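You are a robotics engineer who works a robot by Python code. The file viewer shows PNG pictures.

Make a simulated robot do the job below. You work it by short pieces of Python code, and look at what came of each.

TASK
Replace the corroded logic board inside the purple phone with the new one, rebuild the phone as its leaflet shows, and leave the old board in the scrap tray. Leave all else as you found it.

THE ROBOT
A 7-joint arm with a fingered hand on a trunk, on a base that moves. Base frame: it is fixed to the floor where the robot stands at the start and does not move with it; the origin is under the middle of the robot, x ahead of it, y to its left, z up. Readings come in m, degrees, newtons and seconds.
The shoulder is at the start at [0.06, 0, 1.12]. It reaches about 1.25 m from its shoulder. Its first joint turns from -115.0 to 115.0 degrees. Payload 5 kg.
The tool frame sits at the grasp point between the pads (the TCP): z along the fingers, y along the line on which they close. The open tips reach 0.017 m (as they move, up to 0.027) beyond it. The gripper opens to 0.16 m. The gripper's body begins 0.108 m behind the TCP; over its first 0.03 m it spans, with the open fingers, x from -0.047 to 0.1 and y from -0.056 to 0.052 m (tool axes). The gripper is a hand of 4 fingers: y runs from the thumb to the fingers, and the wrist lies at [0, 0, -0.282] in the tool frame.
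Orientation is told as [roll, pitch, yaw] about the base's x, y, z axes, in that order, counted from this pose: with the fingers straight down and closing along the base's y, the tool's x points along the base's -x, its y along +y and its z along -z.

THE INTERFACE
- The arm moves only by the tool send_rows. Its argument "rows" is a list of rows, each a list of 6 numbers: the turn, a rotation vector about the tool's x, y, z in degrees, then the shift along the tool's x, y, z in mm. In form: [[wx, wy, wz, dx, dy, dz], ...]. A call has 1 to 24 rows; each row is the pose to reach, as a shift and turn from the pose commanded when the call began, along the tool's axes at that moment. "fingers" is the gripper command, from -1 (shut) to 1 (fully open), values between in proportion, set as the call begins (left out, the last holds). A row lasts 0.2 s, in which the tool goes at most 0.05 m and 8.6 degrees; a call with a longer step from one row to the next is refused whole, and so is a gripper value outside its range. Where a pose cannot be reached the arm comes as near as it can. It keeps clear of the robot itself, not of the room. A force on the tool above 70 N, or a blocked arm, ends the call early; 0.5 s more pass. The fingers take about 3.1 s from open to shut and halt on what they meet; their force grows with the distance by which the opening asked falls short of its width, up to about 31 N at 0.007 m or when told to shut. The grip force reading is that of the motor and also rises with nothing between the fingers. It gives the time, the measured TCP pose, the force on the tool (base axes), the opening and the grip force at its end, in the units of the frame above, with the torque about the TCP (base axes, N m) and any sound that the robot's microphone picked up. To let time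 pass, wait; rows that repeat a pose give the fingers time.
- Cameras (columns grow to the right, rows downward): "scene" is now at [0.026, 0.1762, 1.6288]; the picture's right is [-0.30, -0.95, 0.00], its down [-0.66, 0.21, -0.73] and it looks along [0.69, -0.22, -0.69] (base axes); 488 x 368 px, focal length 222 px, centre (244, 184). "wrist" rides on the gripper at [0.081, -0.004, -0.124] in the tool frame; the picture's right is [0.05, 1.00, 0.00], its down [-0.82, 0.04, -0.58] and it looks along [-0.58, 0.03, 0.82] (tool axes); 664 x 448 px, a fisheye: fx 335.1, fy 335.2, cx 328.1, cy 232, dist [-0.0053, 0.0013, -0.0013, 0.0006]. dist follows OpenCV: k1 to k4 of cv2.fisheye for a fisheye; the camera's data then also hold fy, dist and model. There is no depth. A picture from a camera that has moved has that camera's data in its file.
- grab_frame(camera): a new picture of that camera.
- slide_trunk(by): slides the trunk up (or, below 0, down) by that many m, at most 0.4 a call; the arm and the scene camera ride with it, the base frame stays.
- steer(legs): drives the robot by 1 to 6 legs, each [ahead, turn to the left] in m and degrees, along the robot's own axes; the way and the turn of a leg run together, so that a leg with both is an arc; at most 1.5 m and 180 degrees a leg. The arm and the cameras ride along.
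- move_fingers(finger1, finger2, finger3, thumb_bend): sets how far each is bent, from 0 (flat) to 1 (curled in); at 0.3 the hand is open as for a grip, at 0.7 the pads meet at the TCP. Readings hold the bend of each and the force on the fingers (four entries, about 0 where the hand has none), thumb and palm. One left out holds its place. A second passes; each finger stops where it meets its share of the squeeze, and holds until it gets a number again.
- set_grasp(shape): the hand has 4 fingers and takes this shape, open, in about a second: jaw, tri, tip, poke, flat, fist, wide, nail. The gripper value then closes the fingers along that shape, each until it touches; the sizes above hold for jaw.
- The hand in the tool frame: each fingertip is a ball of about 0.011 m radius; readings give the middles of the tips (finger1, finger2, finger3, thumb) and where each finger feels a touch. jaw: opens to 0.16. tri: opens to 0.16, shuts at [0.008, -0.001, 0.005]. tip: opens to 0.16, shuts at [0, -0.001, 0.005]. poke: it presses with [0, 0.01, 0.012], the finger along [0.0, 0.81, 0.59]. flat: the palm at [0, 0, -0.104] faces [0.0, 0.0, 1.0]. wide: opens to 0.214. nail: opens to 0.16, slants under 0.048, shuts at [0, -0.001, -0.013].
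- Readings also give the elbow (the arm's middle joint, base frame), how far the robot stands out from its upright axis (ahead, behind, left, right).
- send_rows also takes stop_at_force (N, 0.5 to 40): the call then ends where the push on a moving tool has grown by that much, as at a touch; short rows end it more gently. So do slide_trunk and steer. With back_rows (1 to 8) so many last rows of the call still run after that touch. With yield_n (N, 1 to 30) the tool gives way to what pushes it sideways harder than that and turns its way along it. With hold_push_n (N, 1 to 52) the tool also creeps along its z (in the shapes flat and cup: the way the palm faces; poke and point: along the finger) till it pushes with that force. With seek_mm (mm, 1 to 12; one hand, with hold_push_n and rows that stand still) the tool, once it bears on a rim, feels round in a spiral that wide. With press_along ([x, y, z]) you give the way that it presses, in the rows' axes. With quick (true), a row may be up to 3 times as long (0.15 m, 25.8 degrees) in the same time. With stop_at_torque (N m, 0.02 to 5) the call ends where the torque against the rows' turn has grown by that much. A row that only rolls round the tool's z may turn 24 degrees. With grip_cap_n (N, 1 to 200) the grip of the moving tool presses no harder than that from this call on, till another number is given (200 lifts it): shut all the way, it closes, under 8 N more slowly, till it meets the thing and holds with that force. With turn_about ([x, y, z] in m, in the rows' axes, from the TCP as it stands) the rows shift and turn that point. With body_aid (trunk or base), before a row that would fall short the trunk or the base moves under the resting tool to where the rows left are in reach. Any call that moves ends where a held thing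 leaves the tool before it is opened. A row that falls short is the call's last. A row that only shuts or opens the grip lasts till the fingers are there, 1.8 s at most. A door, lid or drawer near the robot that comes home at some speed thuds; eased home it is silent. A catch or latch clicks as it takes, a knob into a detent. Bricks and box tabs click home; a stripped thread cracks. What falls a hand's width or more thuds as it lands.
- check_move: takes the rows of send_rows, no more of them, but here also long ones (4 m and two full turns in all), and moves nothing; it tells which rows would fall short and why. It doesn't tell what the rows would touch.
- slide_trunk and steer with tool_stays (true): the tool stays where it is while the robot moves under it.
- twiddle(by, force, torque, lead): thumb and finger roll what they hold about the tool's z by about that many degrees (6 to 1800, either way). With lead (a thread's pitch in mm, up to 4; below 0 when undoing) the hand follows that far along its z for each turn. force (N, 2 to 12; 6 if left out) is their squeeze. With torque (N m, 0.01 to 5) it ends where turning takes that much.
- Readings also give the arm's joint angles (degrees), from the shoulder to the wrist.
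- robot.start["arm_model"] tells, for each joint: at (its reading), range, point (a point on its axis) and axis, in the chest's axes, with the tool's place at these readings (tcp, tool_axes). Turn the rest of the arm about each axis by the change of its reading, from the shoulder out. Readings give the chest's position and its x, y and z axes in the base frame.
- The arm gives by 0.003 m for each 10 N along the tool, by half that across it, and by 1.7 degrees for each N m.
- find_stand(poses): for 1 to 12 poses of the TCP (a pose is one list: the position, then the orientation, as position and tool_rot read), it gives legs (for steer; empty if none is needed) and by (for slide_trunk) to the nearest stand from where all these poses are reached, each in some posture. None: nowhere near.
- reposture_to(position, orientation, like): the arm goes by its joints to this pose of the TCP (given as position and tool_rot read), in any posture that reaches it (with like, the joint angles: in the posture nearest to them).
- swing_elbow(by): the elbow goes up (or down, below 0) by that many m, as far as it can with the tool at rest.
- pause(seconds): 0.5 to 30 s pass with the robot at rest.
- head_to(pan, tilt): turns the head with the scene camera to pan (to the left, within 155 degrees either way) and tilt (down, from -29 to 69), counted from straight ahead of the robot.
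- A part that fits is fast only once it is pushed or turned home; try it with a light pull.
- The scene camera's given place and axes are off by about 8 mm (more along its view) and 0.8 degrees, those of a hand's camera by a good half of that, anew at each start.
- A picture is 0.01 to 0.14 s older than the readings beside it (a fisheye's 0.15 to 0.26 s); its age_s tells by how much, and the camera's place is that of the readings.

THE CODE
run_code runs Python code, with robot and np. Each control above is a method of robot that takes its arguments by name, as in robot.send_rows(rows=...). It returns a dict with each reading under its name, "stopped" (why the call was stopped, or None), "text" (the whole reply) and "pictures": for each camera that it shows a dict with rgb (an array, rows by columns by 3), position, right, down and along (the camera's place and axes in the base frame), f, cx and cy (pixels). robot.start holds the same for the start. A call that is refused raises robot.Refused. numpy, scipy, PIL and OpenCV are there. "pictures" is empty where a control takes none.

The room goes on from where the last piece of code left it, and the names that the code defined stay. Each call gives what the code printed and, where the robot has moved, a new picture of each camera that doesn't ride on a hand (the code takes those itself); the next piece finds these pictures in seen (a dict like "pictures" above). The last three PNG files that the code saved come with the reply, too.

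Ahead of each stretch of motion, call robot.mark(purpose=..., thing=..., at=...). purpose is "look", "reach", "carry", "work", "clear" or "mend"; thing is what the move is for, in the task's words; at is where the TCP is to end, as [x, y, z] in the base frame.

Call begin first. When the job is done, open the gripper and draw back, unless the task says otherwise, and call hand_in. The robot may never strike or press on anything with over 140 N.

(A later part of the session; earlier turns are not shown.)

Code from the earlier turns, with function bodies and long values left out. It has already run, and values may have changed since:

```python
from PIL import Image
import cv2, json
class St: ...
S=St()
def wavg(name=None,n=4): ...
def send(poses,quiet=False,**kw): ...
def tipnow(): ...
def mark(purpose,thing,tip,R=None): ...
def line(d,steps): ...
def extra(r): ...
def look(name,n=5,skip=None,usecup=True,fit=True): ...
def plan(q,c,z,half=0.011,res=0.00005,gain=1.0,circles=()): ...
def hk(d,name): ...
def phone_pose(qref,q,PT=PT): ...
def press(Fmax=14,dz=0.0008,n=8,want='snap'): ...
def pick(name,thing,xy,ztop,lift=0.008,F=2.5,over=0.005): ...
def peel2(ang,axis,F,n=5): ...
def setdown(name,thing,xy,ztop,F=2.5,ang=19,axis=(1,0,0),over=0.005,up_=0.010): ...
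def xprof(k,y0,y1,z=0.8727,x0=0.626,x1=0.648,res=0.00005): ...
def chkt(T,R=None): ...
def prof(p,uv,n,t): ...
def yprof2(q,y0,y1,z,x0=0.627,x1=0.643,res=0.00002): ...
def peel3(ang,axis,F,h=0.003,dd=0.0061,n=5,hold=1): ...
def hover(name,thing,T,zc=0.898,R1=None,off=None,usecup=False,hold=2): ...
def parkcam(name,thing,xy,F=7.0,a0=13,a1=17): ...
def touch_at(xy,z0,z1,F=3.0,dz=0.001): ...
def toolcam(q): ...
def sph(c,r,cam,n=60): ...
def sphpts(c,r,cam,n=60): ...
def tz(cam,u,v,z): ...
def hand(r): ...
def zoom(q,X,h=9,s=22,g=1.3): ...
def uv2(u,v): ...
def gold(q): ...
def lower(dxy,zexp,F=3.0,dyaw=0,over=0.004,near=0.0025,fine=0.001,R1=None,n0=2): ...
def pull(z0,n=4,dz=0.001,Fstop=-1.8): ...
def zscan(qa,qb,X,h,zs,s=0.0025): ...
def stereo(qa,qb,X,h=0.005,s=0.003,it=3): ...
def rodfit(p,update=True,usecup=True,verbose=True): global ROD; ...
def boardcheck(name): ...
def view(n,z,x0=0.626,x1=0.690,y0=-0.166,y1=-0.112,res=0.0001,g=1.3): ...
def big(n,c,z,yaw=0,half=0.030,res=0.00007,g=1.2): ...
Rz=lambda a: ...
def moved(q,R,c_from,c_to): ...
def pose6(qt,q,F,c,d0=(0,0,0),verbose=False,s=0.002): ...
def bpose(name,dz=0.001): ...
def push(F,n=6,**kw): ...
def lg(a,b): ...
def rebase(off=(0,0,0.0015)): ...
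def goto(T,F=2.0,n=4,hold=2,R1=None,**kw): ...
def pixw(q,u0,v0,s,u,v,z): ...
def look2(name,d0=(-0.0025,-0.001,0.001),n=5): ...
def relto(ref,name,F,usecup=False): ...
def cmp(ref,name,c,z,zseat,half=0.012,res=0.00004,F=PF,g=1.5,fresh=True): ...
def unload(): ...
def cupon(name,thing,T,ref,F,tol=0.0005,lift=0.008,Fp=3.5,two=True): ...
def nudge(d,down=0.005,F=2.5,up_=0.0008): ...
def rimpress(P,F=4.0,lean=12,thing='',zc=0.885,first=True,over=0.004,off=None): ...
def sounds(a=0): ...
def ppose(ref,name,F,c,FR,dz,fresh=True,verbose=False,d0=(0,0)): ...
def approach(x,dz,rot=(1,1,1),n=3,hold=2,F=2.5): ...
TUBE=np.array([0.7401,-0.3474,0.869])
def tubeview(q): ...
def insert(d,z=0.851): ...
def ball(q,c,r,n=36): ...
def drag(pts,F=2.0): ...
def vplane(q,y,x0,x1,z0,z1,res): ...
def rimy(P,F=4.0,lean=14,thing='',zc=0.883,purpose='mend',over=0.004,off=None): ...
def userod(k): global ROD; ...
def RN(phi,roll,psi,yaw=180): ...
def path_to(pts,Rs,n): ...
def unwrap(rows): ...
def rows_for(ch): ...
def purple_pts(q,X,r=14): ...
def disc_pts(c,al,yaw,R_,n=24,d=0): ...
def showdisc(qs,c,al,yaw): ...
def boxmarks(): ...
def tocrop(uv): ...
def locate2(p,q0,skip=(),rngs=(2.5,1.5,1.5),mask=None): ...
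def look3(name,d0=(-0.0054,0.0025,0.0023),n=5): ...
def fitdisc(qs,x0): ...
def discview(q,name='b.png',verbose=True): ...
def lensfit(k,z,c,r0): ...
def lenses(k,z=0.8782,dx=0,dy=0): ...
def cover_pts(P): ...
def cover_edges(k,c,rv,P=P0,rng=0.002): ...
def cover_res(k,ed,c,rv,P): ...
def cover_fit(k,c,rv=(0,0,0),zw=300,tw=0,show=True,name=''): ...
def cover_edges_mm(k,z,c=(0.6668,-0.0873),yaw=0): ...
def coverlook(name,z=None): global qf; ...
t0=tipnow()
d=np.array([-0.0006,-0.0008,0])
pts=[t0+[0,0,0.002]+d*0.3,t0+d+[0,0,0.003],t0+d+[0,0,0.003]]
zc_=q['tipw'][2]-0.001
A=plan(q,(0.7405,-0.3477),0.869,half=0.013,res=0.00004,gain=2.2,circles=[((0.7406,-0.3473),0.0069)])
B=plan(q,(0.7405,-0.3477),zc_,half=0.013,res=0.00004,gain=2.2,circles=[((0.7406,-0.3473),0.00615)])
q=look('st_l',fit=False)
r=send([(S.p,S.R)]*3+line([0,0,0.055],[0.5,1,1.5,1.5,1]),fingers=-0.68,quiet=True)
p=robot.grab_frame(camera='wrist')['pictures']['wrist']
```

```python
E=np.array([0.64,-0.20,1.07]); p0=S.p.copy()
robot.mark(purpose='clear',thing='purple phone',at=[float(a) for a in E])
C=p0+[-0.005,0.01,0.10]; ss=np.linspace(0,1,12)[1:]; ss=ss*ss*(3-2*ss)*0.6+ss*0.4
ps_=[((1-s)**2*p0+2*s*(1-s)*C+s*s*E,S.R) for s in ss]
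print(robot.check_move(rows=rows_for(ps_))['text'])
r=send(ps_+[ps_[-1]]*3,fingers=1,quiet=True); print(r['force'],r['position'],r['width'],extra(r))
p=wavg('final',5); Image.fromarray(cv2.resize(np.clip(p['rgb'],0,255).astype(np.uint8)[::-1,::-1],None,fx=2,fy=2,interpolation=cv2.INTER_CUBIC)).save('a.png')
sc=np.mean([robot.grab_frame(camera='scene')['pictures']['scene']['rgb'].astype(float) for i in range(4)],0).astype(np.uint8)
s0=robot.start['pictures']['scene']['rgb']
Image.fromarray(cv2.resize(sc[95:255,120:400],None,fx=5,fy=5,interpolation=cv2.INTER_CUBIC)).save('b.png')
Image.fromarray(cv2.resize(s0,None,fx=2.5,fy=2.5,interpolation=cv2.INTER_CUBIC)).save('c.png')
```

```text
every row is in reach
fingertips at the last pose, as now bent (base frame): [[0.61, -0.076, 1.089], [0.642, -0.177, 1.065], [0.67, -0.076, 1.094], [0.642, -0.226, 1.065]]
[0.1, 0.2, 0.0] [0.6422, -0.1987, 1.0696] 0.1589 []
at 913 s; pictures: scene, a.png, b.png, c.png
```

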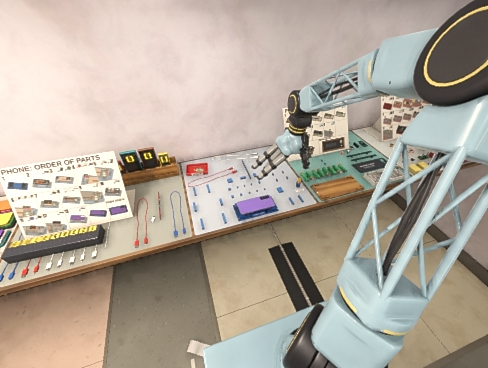

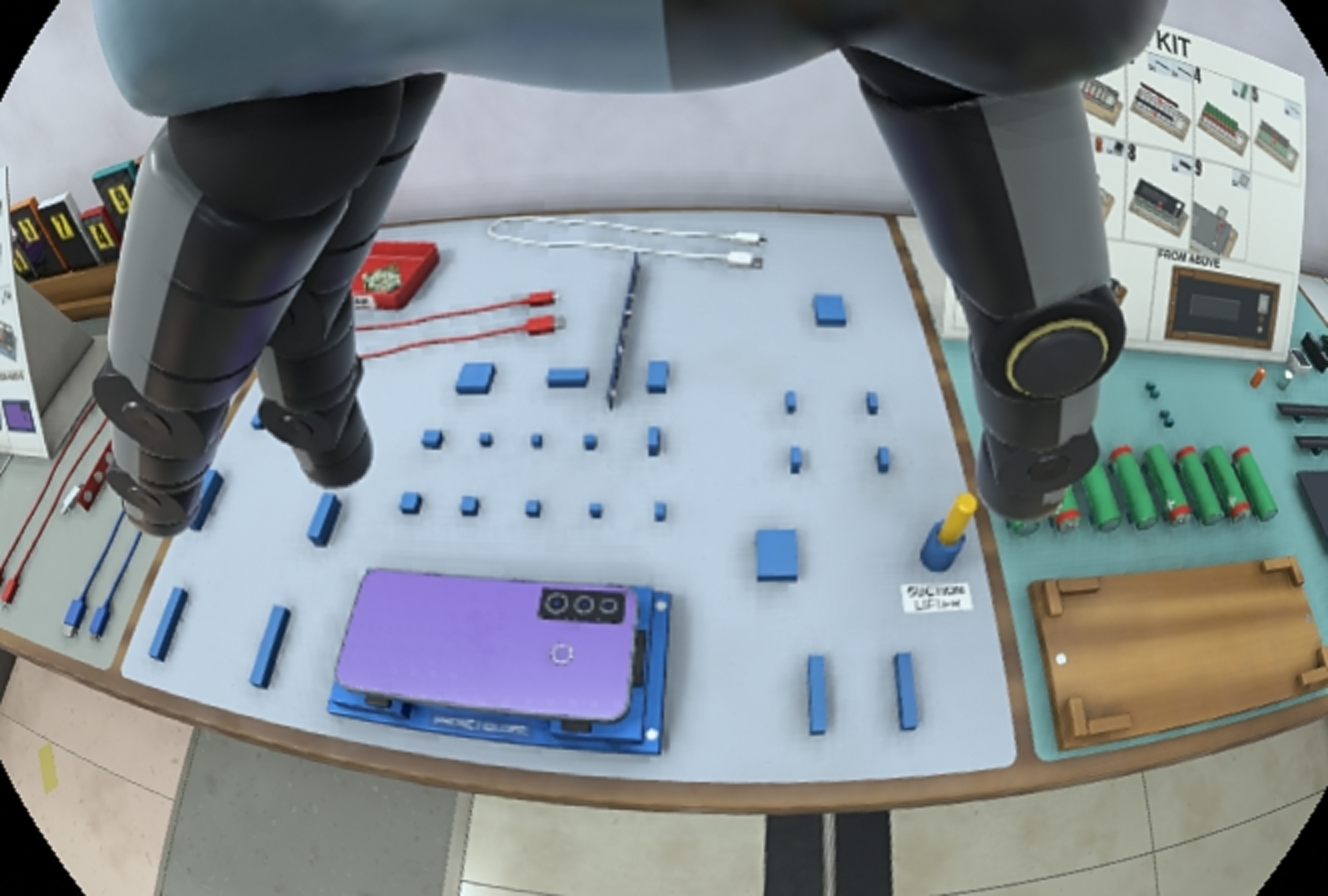

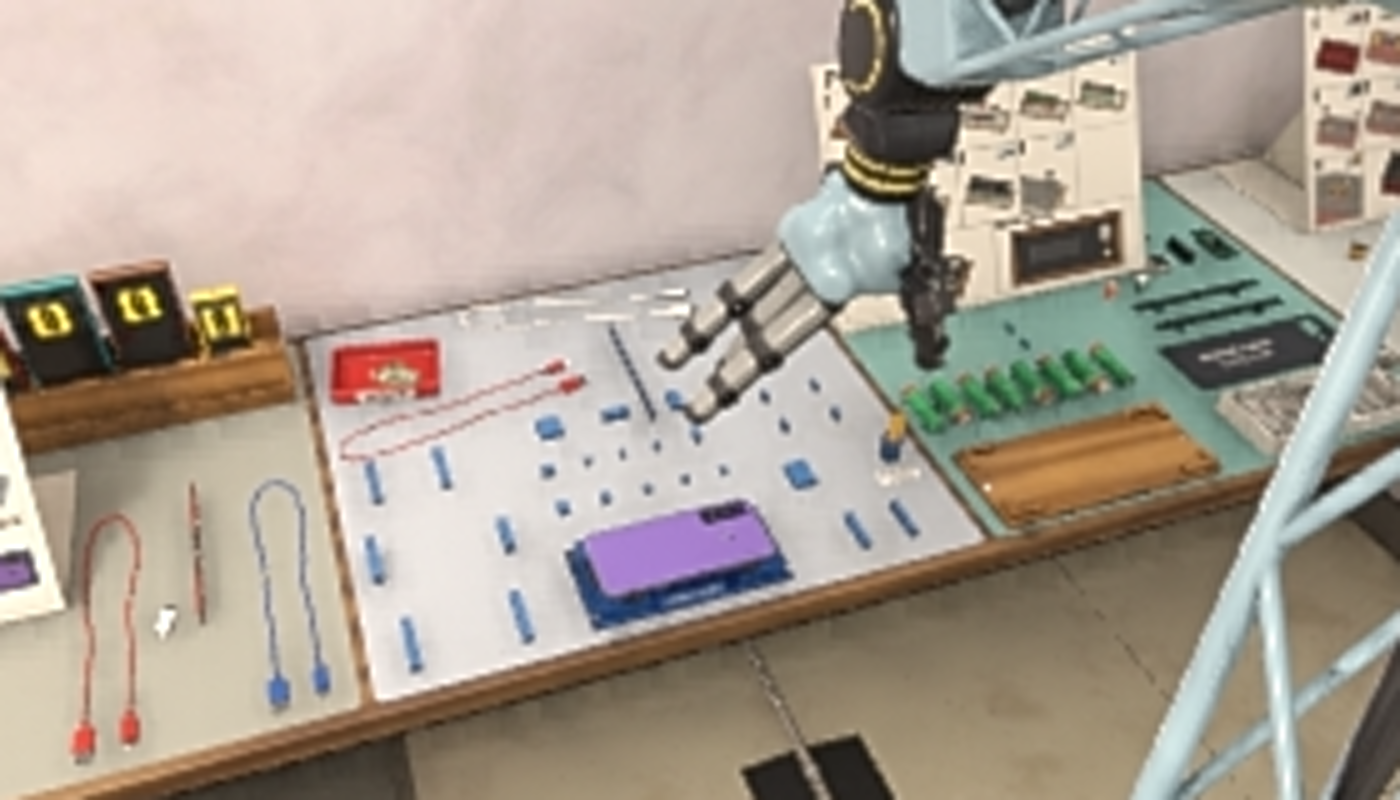

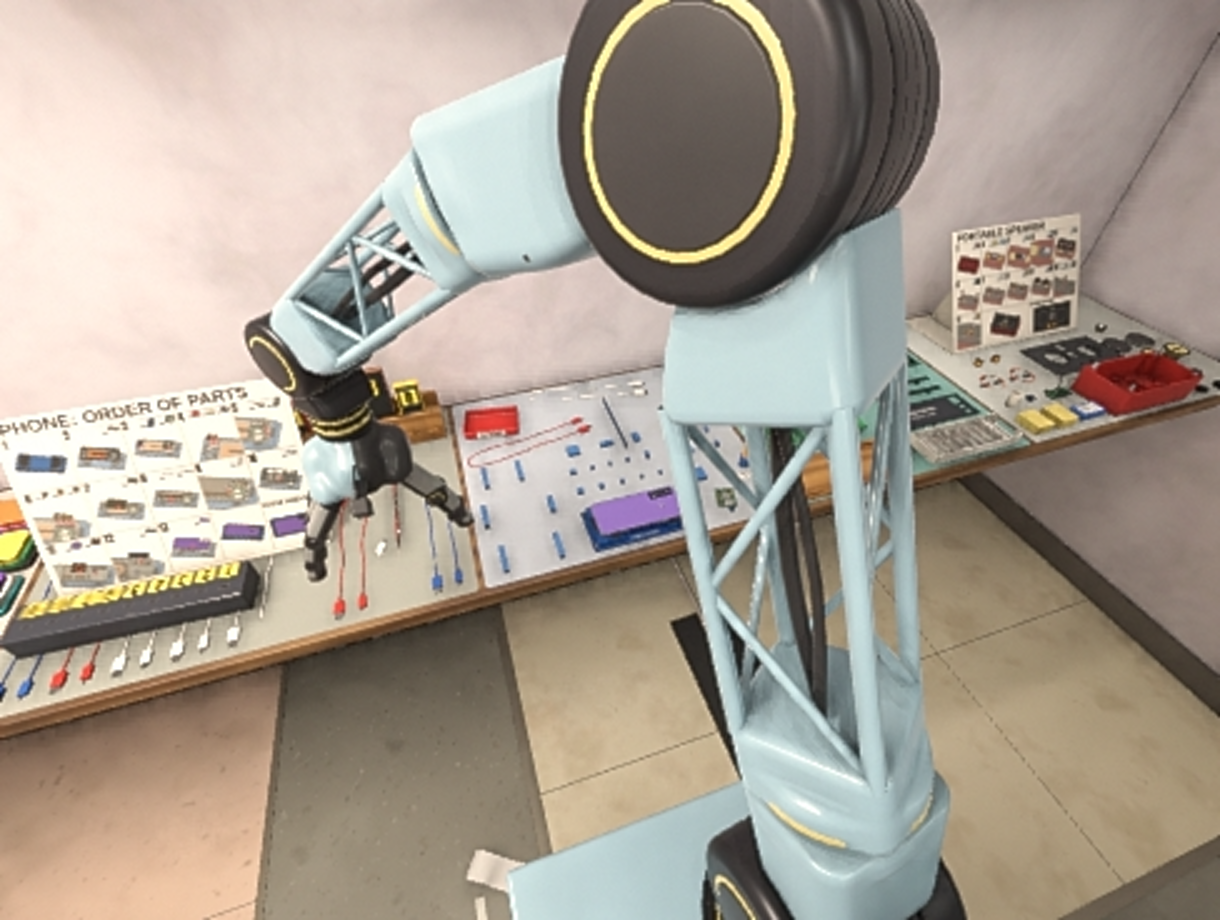

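Request:
hand_in()

```text
Handed in.
```

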